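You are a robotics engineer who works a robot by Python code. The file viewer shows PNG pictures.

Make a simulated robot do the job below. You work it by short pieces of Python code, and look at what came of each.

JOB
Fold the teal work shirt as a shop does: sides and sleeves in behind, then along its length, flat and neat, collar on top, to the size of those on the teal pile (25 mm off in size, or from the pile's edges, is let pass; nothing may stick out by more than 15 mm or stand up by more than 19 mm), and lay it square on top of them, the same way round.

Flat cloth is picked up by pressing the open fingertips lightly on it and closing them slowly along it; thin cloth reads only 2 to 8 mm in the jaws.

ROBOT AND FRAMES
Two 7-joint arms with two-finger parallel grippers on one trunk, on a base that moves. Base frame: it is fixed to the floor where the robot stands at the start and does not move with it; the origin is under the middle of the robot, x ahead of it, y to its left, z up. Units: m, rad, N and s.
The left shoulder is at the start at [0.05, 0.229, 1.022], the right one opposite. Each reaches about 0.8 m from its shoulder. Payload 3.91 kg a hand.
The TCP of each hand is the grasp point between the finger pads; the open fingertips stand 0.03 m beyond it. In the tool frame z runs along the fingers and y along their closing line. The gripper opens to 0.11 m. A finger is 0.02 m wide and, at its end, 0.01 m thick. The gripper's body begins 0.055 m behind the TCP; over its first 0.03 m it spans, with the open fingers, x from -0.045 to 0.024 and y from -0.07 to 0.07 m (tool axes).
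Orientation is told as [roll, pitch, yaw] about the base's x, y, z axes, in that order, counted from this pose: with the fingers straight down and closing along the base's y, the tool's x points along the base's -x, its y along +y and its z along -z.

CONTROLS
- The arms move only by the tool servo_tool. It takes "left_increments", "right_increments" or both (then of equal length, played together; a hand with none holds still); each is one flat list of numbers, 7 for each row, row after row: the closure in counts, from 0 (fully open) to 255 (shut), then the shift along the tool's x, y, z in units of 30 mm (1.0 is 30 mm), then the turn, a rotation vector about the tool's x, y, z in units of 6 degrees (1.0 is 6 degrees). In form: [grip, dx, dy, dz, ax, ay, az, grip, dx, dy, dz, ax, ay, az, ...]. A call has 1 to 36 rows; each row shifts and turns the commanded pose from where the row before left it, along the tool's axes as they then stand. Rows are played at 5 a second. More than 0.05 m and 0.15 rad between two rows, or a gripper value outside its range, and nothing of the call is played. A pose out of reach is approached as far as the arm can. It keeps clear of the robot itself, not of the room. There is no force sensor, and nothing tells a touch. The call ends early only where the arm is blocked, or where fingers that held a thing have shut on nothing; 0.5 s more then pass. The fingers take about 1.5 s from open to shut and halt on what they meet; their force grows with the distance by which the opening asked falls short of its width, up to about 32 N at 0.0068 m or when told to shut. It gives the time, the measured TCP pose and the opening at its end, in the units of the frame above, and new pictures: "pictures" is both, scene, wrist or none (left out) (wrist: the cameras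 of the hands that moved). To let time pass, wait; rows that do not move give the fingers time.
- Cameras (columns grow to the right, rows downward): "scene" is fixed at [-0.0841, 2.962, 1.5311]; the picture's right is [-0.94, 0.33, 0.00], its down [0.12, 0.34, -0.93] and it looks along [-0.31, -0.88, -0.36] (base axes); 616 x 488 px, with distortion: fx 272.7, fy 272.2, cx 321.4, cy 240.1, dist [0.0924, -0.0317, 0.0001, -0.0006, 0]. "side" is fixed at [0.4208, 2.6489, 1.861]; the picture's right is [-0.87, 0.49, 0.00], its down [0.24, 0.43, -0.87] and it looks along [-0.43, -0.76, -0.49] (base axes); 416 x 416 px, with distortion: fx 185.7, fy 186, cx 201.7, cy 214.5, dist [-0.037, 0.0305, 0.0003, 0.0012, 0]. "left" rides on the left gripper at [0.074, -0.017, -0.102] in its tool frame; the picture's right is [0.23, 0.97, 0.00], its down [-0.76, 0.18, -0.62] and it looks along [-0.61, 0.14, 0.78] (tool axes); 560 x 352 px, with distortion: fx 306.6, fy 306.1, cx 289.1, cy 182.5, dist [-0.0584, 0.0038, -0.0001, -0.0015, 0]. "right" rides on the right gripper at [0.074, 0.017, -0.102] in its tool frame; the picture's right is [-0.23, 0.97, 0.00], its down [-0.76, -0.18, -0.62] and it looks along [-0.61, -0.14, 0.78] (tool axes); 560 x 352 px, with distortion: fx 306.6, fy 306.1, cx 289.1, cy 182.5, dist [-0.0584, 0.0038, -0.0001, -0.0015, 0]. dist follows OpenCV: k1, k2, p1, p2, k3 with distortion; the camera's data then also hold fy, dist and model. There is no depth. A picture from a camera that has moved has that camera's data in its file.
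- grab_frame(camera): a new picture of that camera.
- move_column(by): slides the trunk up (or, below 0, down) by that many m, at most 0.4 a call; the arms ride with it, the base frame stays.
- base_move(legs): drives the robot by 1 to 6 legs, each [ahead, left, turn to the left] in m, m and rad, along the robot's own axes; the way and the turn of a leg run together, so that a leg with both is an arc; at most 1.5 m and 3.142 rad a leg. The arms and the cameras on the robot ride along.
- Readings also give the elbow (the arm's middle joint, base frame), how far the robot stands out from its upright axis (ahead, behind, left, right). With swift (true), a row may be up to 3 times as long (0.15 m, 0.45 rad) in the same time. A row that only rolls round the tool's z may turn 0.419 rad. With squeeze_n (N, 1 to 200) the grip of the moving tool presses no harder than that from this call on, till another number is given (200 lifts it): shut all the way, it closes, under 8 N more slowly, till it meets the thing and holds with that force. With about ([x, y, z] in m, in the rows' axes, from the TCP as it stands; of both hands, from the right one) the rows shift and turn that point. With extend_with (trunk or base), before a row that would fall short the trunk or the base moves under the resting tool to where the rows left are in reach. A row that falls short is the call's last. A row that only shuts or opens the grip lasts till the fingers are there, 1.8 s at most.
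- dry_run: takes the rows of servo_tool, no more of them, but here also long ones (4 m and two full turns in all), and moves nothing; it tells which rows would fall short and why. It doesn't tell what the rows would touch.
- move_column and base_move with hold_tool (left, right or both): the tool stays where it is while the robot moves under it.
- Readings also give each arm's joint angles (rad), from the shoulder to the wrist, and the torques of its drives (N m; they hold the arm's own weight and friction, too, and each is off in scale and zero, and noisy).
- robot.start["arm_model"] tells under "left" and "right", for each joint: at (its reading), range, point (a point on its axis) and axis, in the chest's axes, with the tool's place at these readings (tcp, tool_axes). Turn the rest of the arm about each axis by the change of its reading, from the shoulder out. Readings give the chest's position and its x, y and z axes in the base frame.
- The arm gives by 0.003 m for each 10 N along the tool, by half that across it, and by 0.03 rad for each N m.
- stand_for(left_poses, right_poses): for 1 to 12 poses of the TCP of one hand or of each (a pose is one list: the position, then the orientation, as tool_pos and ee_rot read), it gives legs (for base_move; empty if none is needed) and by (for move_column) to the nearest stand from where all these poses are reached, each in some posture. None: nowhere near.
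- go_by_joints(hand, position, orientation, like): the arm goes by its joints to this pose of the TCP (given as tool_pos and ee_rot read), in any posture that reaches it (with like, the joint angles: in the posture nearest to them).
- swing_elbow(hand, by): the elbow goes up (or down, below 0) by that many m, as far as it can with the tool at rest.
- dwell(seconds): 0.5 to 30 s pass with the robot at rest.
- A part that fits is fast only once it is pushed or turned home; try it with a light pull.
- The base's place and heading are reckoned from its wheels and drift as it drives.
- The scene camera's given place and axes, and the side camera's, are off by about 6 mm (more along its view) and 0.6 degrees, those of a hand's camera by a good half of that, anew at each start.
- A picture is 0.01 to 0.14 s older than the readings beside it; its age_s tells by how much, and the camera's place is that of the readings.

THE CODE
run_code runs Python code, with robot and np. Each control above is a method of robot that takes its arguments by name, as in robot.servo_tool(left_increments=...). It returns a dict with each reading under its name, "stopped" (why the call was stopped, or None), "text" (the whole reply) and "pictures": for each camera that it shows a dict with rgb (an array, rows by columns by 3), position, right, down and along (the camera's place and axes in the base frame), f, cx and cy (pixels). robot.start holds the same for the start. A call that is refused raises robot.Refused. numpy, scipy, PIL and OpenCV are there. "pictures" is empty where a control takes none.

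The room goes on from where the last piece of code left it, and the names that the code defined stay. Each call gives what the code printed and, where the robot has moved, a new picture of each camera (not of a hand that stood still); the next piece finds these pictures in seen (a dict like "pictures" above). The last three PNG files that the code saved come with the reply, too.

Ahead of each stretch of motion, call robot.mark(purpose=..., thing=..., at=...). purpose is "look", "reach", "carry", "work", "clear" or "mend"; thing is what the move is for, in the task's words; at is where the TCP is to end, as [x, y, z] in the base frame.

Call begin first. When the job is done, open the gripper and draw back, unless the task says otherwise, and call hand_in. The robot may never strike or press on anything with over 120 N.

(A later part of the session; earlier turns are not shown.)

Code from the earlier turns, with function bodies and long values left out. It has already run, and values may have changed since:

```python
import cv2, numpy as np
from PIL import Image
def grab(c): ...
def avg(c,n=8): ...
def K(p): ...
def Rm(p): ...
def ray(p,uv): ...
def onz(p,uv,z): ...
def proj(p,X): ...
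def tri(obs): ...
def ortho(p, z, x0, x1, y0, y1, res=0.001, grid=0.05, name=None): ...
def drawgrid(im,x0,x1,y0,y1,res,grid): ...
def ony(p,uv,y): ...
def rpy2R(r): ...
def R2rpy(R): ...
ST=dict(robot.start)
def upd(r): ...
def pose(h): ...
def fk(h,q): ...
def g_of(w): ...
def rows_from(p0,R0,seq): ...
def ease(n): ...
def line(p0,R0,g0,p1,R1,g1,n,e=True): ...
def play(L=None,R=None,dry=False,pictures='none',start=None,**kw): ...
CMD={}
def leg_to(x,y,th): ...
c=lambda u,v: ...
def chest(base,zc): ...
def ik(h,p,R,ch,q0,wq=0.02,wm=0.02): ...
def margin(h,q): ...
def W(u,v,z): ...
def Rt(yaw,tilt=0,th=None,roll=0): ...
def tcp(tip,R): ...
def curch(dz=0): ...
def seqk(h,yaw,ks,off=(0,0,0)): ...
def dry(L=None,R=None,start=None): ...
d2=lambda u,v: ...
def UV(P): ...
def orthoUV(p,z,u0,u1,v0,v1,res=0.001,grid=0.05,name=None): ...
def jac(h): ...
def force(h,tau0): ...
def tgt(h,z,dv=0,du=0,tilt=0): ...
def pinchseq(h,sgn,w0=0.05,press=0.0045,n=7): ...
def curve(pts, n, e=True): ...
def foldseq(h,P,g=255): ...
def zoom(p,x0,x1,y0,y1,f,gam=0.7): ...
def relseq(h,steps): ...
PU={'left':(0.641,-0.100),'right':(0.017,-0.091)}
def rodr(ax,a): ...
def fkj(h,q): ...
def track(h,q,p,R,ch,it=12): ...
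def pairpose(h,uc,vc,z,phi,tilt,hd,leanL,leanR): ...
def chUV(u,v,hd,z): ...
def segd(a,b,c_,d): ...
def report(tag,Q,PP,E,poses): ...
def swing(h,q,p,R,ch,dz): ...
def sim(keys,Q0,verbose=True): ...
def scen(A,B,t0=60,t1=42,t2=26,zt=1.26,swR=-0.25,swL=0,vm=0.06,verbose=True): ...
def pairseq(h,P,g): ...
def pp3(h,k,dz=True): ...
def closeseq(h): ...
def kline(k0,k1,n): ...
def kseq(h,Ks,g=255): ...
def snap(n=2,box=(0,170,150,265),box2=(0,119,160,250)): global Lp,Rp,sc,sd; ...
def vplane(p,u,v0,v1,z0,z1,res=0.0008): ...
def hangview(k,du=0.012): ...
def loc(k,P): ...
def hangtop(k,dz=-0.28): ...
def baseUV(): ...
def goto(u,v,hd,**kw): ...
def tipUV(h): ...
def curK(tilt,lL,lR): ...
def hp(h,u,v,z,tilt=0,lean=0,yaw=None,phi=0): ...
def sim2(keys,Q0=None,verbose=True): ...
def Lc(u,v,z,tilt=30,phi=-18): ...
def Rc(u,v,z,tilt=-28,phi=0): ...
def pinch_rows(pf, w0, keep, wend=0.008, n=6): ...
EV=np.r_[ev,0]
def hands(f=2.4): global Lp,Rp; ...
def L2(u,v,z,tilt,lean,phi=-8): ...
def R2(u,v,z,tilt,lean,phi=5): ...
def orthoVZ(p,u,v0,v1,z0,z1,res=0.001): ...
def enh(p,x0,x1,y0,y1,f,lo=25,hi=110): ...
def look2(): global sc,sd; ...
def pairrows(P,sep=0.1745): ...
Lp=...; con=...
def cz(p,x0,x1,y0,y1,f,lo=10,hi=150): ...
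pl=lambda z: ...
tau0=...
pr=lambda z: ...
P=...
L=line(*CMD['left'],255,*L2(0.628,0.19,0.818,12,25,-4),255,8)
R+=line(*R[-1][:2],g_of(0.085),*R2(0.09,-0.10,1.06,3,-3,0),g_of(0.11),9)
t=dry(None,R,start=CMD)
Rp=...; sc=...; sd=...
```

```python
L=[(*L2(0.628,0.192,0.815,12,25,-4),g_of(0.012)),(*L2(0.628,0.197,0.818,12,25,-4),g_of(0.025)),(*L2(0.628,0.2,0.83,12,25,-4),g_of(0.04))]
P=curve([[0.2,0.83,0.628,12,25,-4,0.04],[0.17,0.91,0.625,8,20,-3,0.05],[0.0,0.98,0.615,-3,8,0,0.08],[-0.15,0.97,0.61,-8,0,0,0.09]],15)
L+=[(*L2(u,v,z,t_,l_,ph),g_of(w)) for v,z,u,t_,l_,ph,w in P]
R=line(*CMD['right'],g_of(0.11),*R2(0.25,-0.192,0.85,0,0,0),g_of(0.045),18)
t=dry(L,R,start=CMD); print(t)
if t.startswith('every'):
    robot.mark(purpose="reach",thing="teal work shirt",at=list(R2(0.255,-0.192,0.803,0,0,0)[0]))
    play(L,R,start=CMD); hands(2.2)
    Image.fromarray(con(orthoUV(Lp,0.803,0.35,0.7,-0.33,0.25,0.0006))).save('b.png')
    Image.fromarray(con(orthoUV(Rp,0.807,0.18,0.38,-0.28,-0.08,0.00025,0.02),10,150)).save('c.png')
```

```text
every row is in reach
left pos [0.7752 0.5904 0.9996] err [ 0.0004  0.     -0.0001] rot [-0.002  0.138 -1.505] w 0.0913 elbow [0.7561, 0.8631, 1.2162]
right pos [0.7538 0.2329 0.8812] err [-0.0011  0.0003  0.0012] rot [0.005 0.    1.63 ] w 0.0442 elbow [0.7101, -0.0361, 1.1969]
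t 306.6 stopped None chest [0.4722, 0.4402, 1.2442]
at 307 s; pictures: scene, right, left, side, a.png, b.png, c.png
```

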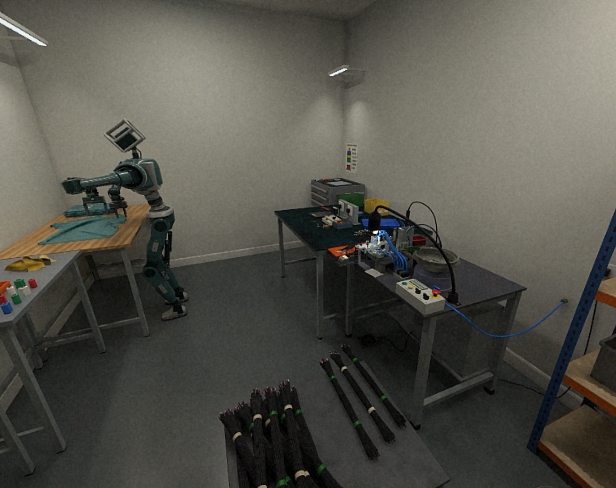

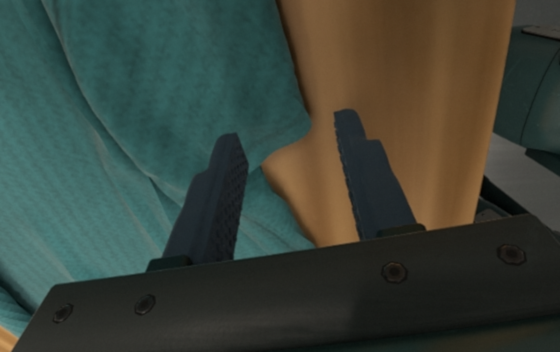

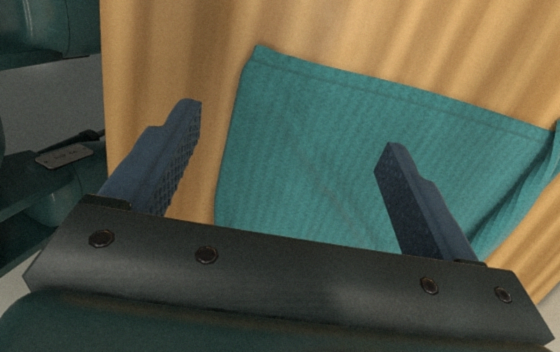

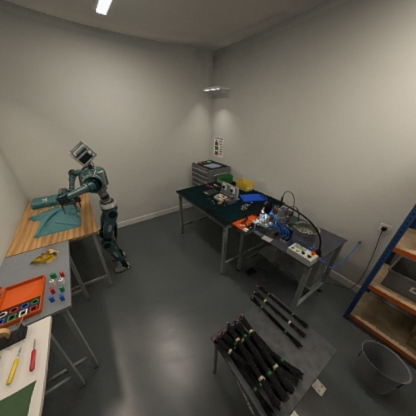

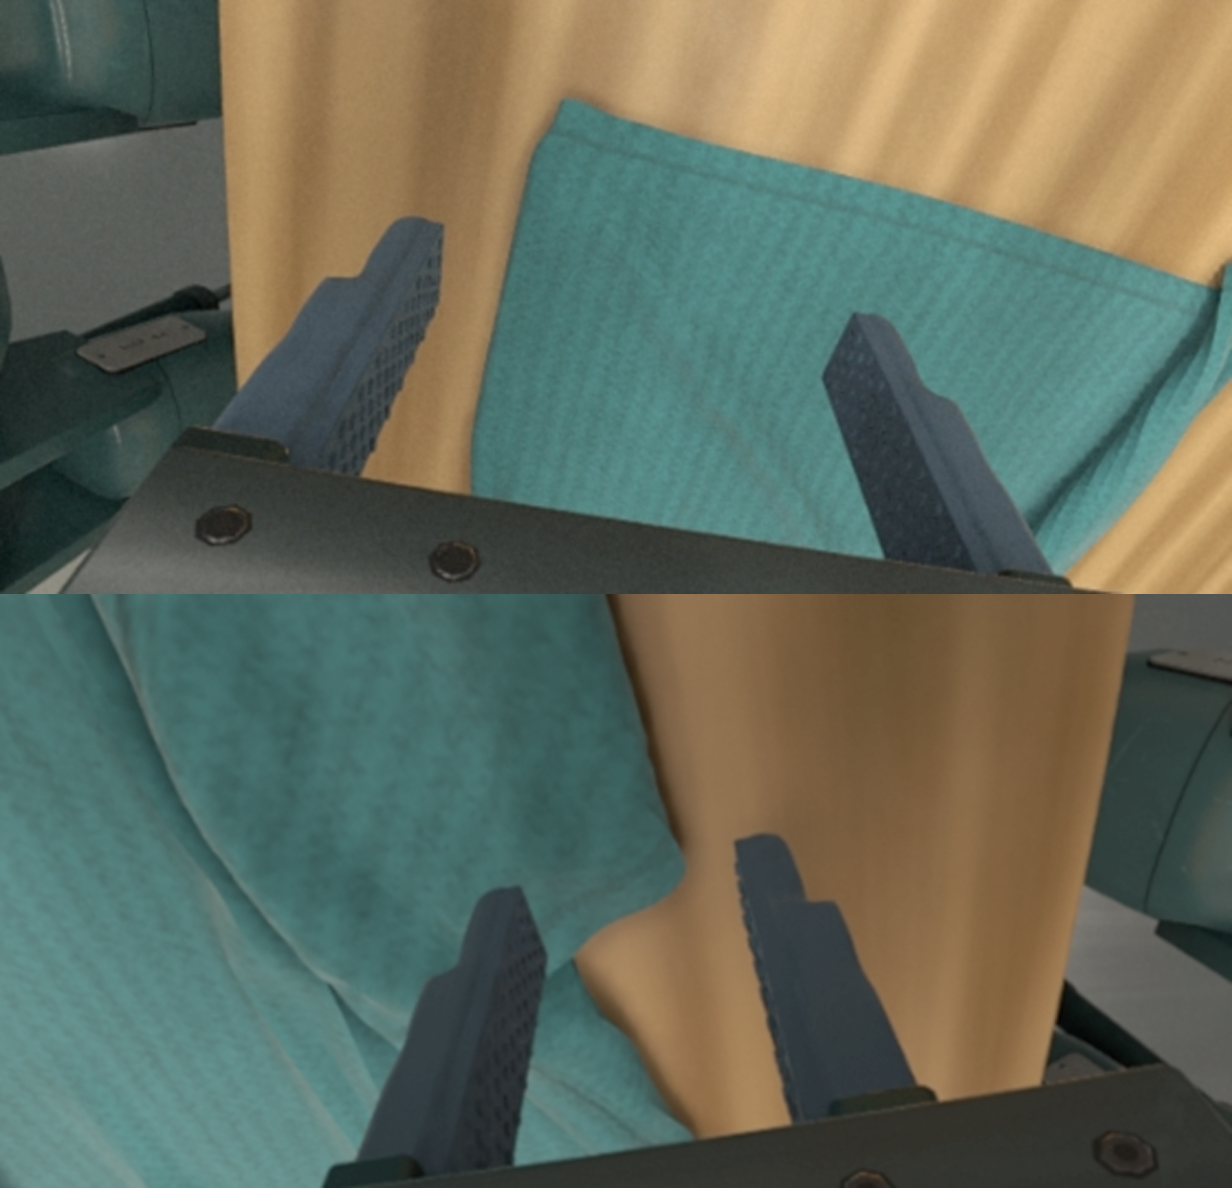

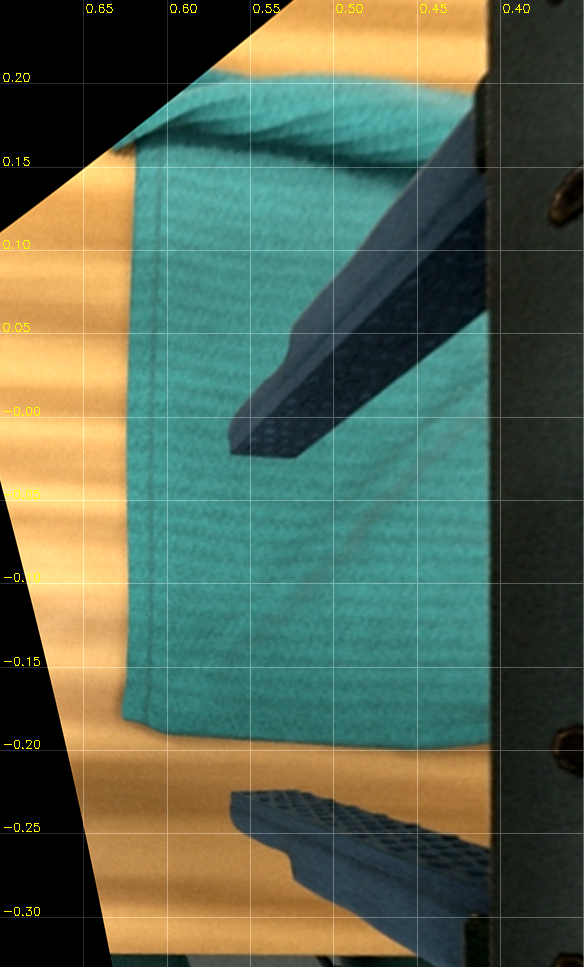

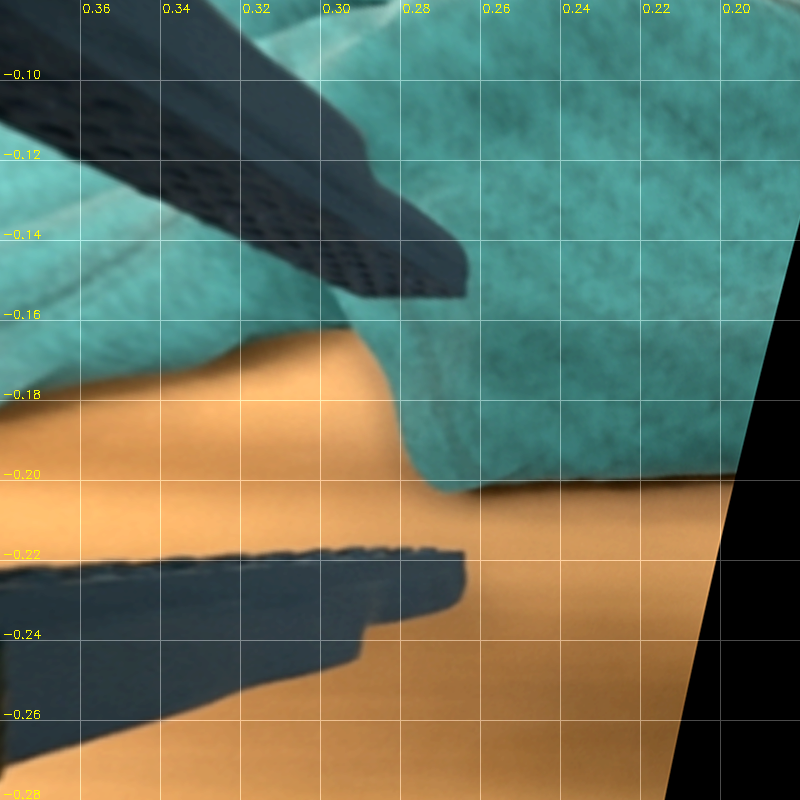

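```python
pl=lambda z: L2(0.609,-0.184,z,0,2,0); pr=lambda z: R2(0.253,-0.192,z,0,2,0)
L=line(*CMD['left'],g_of(0.09),*pl(0.808),g_of(0.04),8); R=line(*CMD['right'],g_of(0.045),*pr(0.811),g_of(0.038),8)
t=dry(L,R,start=CMD); print(t)
if t.startswith('every'):
    play(L,R,start=CMD)
    tau0={h:np.array(ST[h+'_joint torques']) for h in PU}
    play(line(*CMD['left'],g_of(0.04),*pl(0.7985),g_of(0.04),2),line(*CMD['right'],g_of(0.038),*pr(0.8015),g_of(0.038),2),start=CMD)
    for h in PU: print(h,force(h,tau0[h]),tipUV(h))
    hands(2.2)
```

```text
every row is in reach
left pos [0.7401 0.5917 0.8372] err [ 0.0005  0.0003 -0.0008] rot [ 0.033 -0.002 -1.51 ] w 0.0398 elbow [0.7201, 0.873, 1.131]
right pos [0.7529 0.2352 0.8417] err [-0.0007 -0.0004  0.0007] rot [-0.03  -0.002  1.628] w 0.0382 elbow [0.718, -0.026, 1.1789]
t 308.7 stopped None chest [0.4722, 0.4403, 1.2442]
left pos [0.7404 0.5916 0.8309] err [0.0008 0.0002 0.0024] rot [ 0.038 -0.004 -1.51 ] w 0.0397 elbow [0.7189, 0.8719, 1.1279]
right pos [0.7527 0.2356 0.834 ] err [-0.0009  0.      0.0025] rot [-0.031 -0.002  1.628] w 0.0382 elbow [0.7189, -0.0238, 1.1739]
t 309.7 stopped None chest [0.4712, 0.4402, 1.2443]
left [-0.2185  2.1794  8.6309] [ 0.6091 -0.1831  0.8009]
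right [1.4184 1.1511 0.6145] [ 0.2532 -0.1931  0.804 ]
at 310 s; pictures: scene, right, left, side, a.png
```

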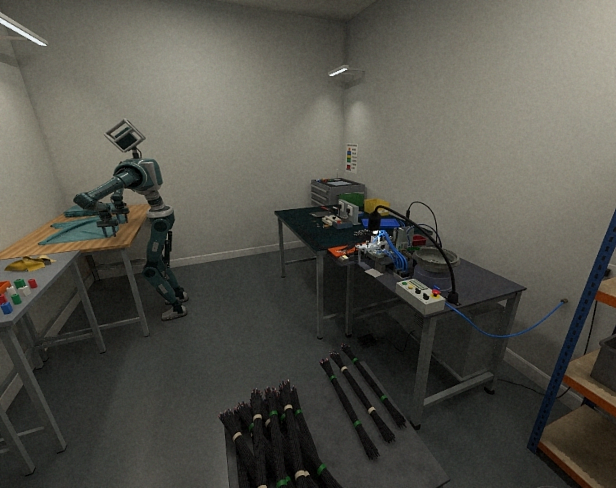

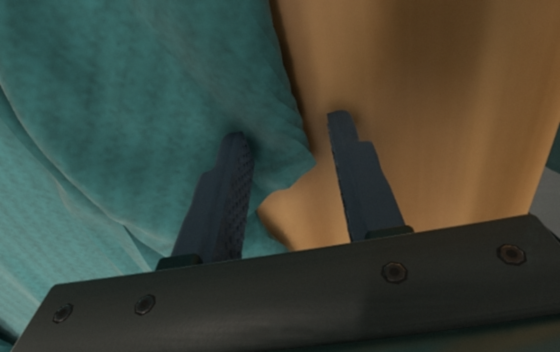

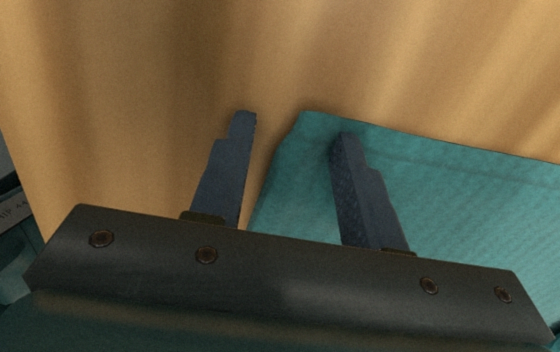

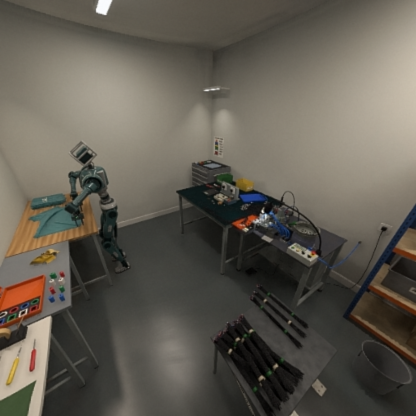

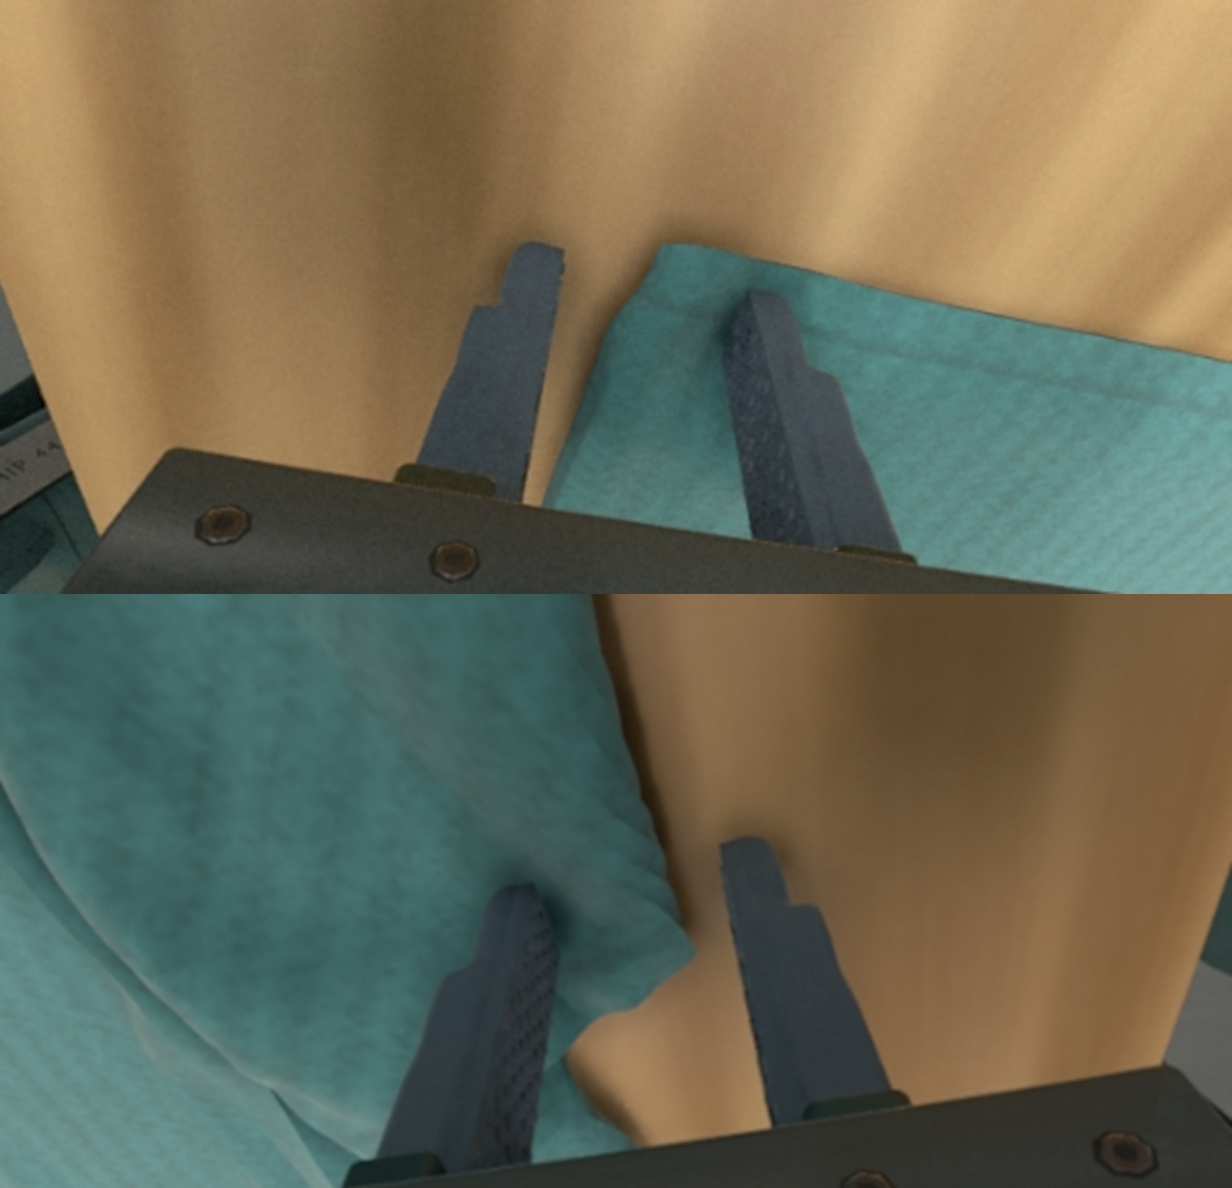

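```python
L=pinch_rows(pl(0.7992),0.04,EV); R=pinch_rows(CMD['right'],0.038,EV)
play(L,R,start=CMD)
a=UV(CMD['left'][0])[0]; b=UV(CMD['right'][0])[0]; print(a,b)
L=line(*CMD['left'],255,*L2(0.61,a[1]-0.015,0.83,0,-3,0),255,5); R=line(*CMD['right'],255,*R2(0.235,b[1]-0.035,0.85,-6,-5,8),255,5)
if ST['left_grip_width']>0.0012 and ST['right_grip_width']>0.0012: play(L,R,start=CMD)
snap(4,(20,150,170,260),(10,101,180,245))
```

```text
left pos [0.7571 0.5919 0.8317] err [-0.0004 -0.0006  0.0019] rot [ 0.04  -0.002 -1.51 ] w 0.0038 elbow [0.723, 0.8699, 1.131]
right pos [0.7683 0.237  0.8344] err [-0.0023  0.0004  0.0023] rot [-0.038  0.     1.631] w 0.0032 elbow [0.7239, -0.0212, 1.1759]
t 311.6 stopped None chest [0.4714, 0.4401, 1.2441]
[ 0.609  -0.1671  0.8298] [ 0.253  -0.1761  0.8321]
left pos [0.7445 0.5923 0.8608] err [ 0.0004 -0.0003  0.0008] rot [-0.049  0.003 -1.512] w 0.0038 elbow [0.724, 0.876, 1.144]
right pos [0.7395 0.2142 0.8808] err [-0.0005  0.0003  0.0011] rot [ 0.086 -0.105  1.772] w 0.0031 elbow [0.681, -0.0571, 1.209]
t 313.0 stopped None chest [0.4723, 0.4402, 1.2441]
at 313 s; pictures: scene, right, left, side, a.png, b.png
```

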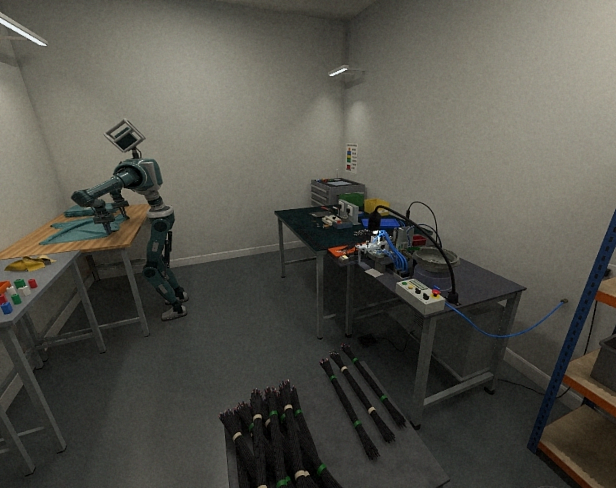

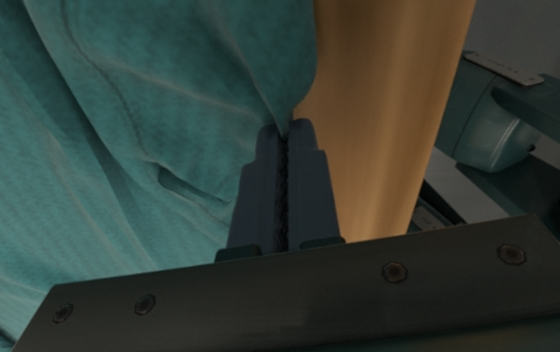

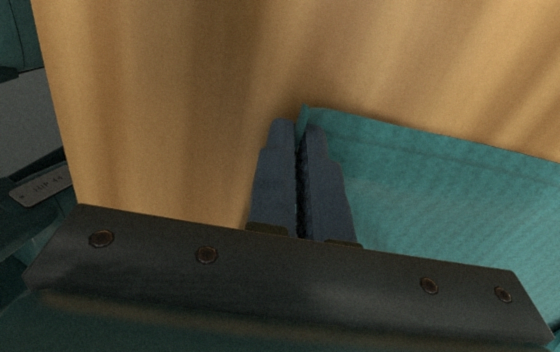

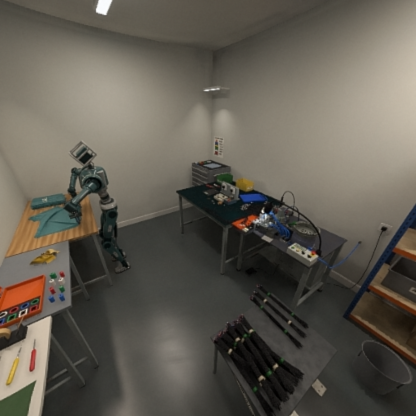

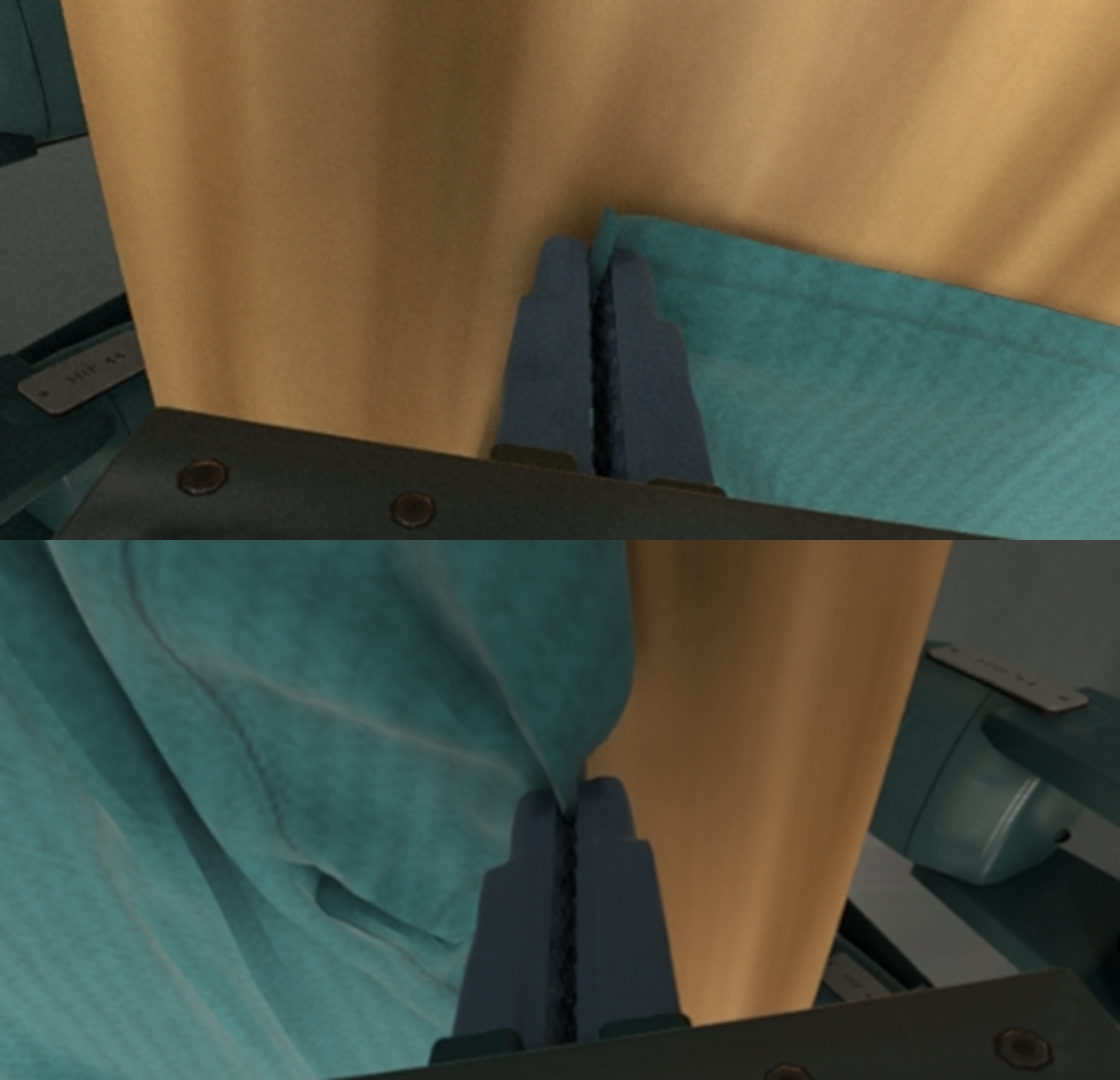

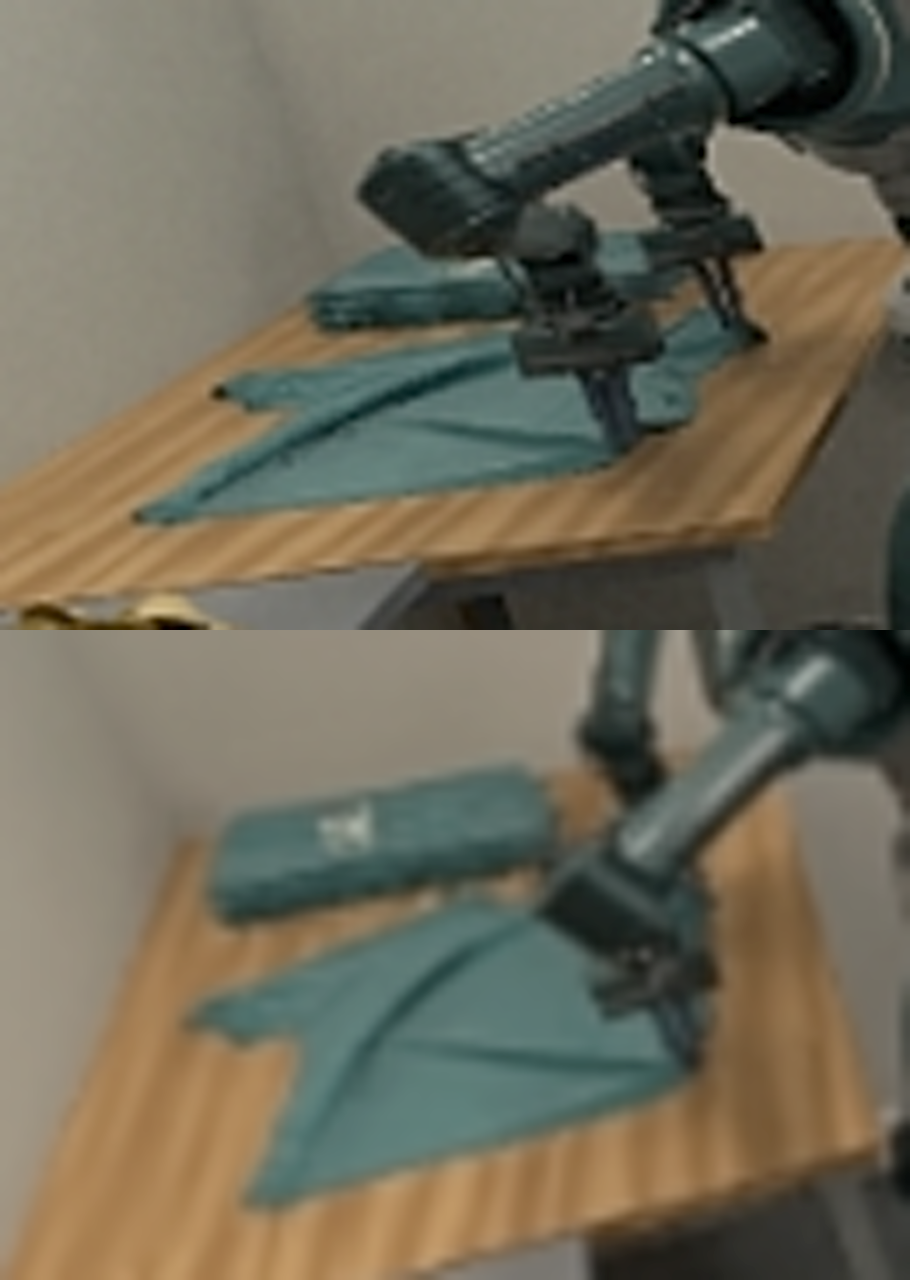

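```python
P=curve([[-0.211,0.85,0.235,-6,-5,8],[-0.27,0.895,0.20,-18,-20,18],[-0.345,0.895,0.162,-30,-33,28]],14)
R=[(*R2(u,v,z,t_,l_,ph),255) for v,z,u,t_,l_,ph in P]
L=line(*CMD['left'],255,*L2(0.622,-0.265,0.822,5,-18,0),255,14)
t=dry(L,R,start=CMD); print(t)
if t.startswith('every'):
    robot.mark(purpose="mend",thing="teal work shirt",at=list(R[-1][0]))
    play(L,R,start=CMD); snap(3,(20,160,170,260),(10,108,180,245))
    A=orthoUV(sc,0.802,-0.2,0.75,-0.36,0.33,0.001); B=orthoUV(sd,0.802,-0.2,0.75,-0.36,0.33,0.001)
    Image.fromarray(np.vstack([A,B])).save('c.png')
```

```text
every row is in reach
left pos [0.6681 0.6022 0.8506] err [ 0.     -0.0002  0.0002] rot [-0.311 -0.089 -1.504] w 0.0038 elbow [0.693, 0.9009, 1.138]
right pos [0.6267 0.1334 0.918 ] err [-0.0014  0.0003  0.0012] rot [ 0.578 -0.526  2.118] w 0.0028 elbow [0.6141, -0.0849, 1.223]
t 316.3 stopped None chest [0.4722, 0.4402, 1.2445]
at 317 s; pictures: scene, right, left, side, a.png, b.png, c.png
```

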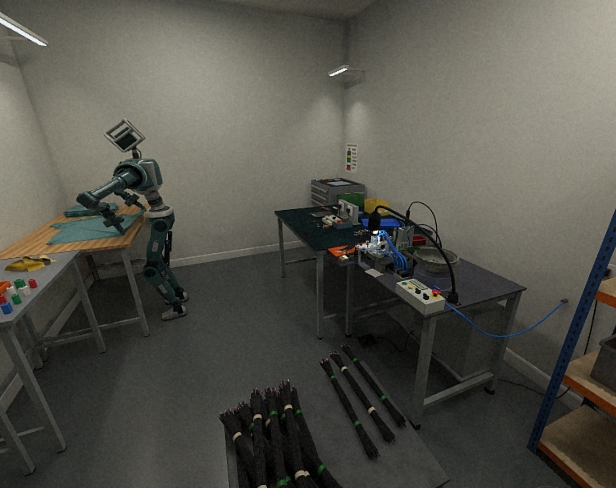

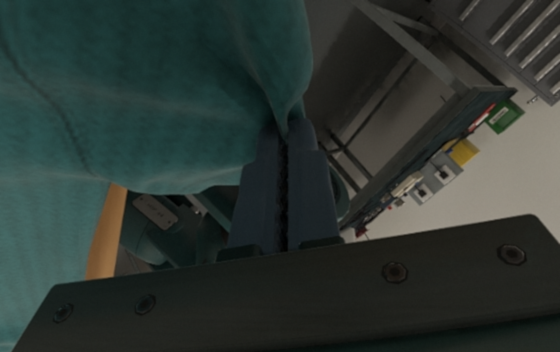

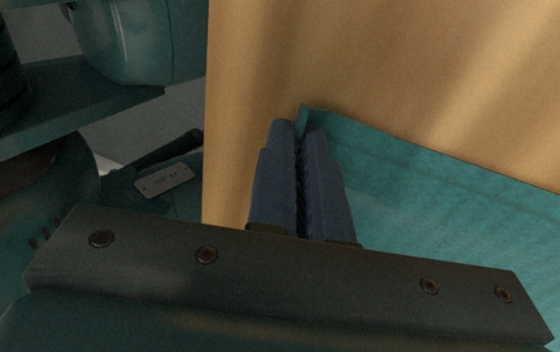

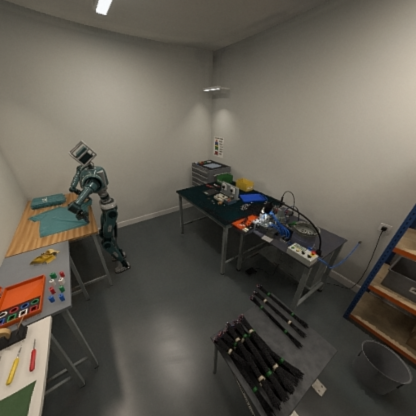

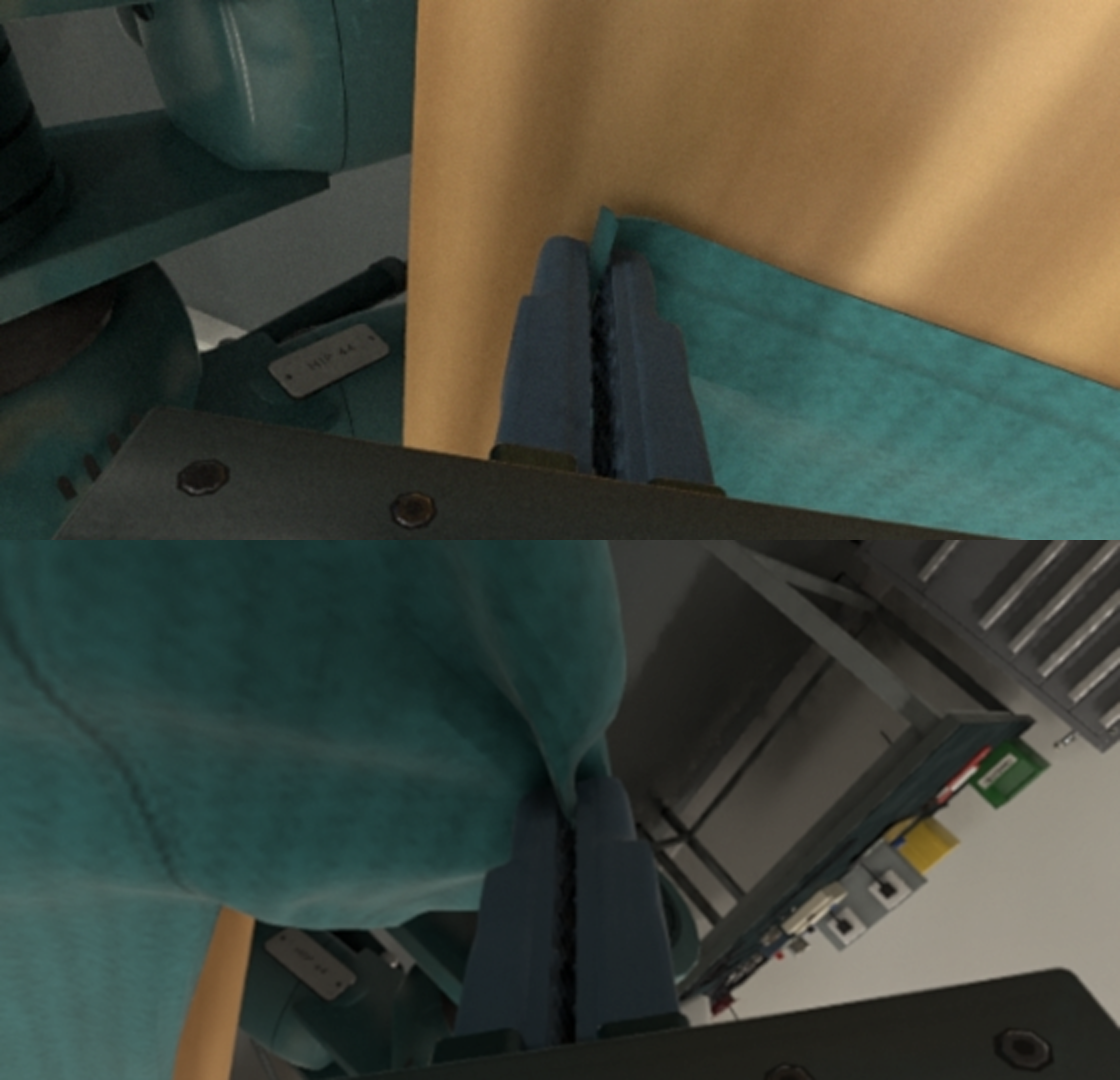

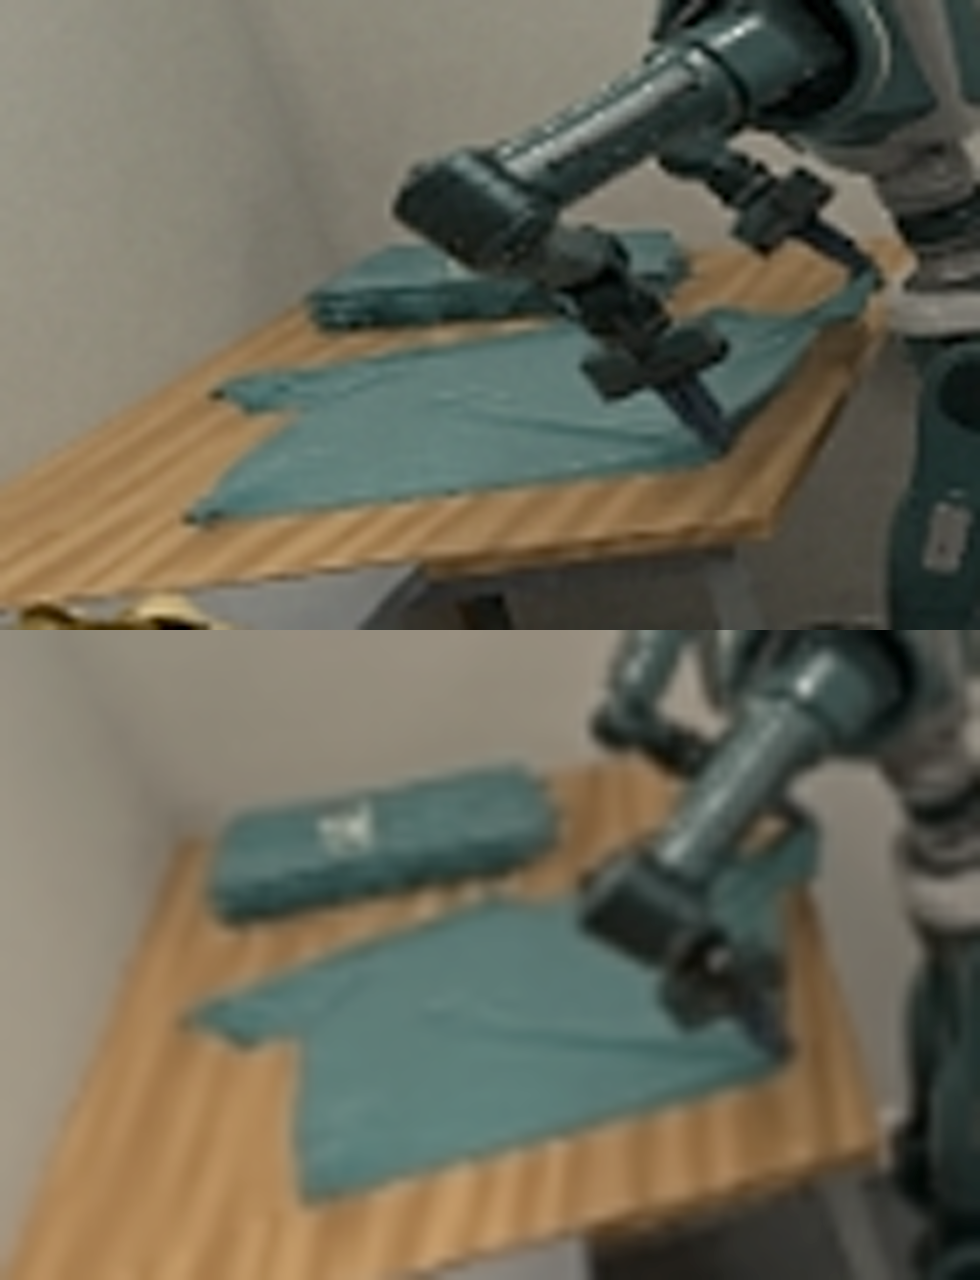

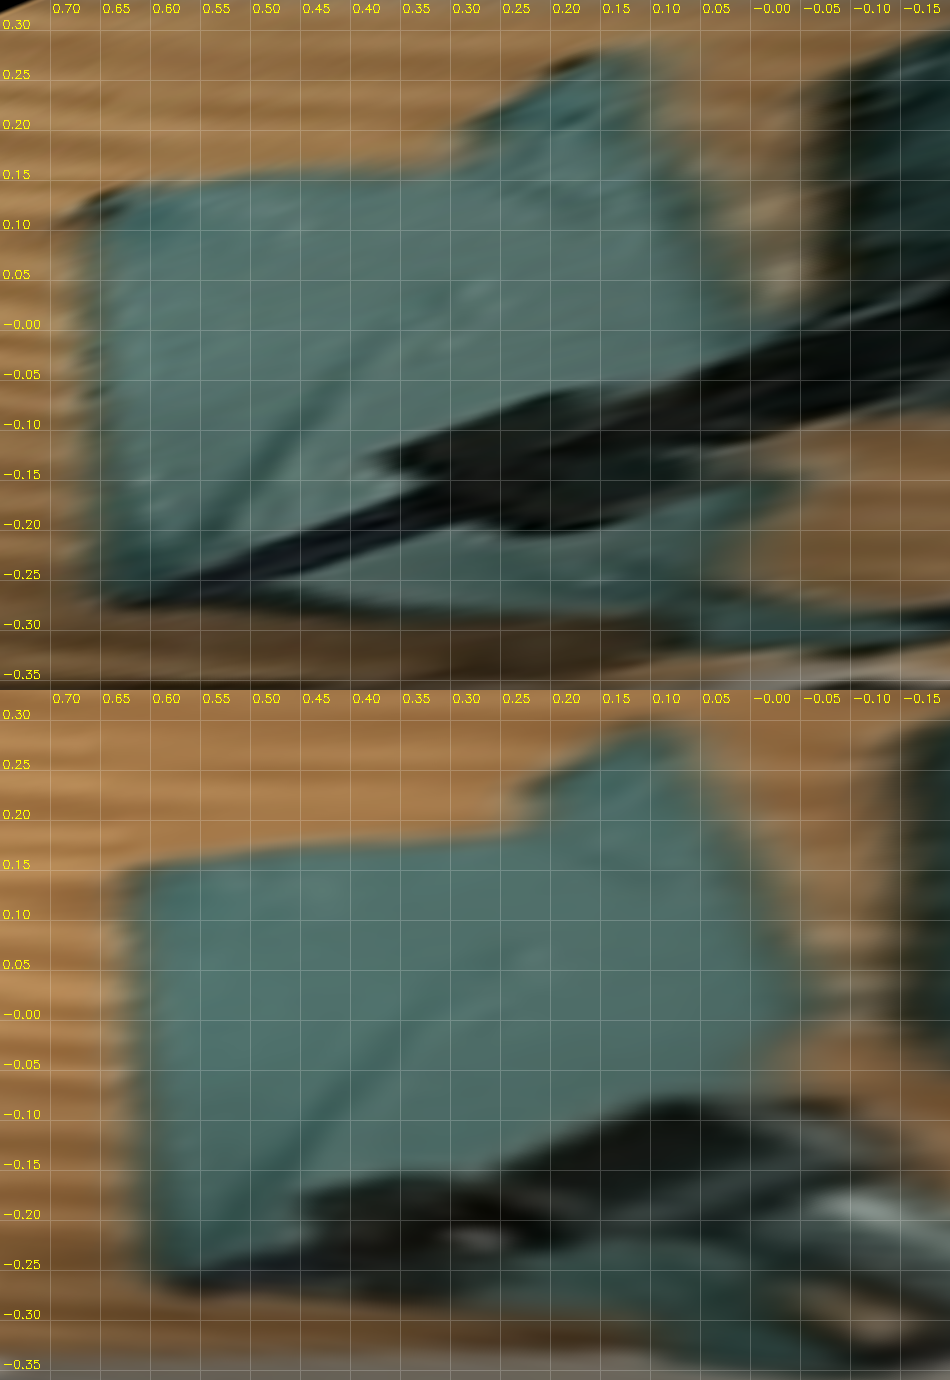

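```python
PR=curve([[-0.345,0.895,0.162,-30,-33,28],[-0.27,0.955,0.152,-30,-29,15],[-0.187,1.0,0.147,-28,-22,0]],10)
PL=curve([[-0.265,0.822,0.622,5,-18,0],[-0.235,0.85,0.622,5,-15,0],[-0.195,0.868,0.622,5,-12,0]],10)
R=[(*R2(u,v,z,t_,l_,ph),255) for v,z,u,t_,l_,ph in PR]; L=[(*L2(u,v,z,t_,l_,ph),255) for v,z,u,t_,l_,ph in PL]
t=dry(L,R,start=CMD); print(t)
if t.startswith('every'):
    robot.mark(purpose="work",thing="teal work shirt",at=list(R2(0.147,0.013,0.815,0,-20,-45)[0]))
    play(L,R,start=CMD); snap(3,(20,160,160,260),(10,108,175,245))
    A=orthoUV(sc,0.802,-0.2,0.75,-0.36,0.33,0.001); B=orthoUV(sd,0.802,-0.2,0.75,-0.36,0.33,0.001)
    Image.fromarray(np.vstack([A,B])).save('c.png')
```

```text
every row is in reach
left pos [0.7359 0.6066 0.8974] err [ 0.001  -0.0001  0.0002] rot [-0.21  -0.084 -1.512] w 0.0038 elbow [0.704, 0.9038, 1.168]
right pos [0.7774 0.1177 1.0256] err [-0.0009 -0.0001  0.001 ] rot [ 0.384 -0.489  1.631] w 0.0026 elbow [0.59, -0.0918, 1.2422]
t 318.9 stopped None chest [0.4723, 0.4402, 1.2445]
at 320 s; pictures: scene, right, left, side, a.png, b.png, c.png
```

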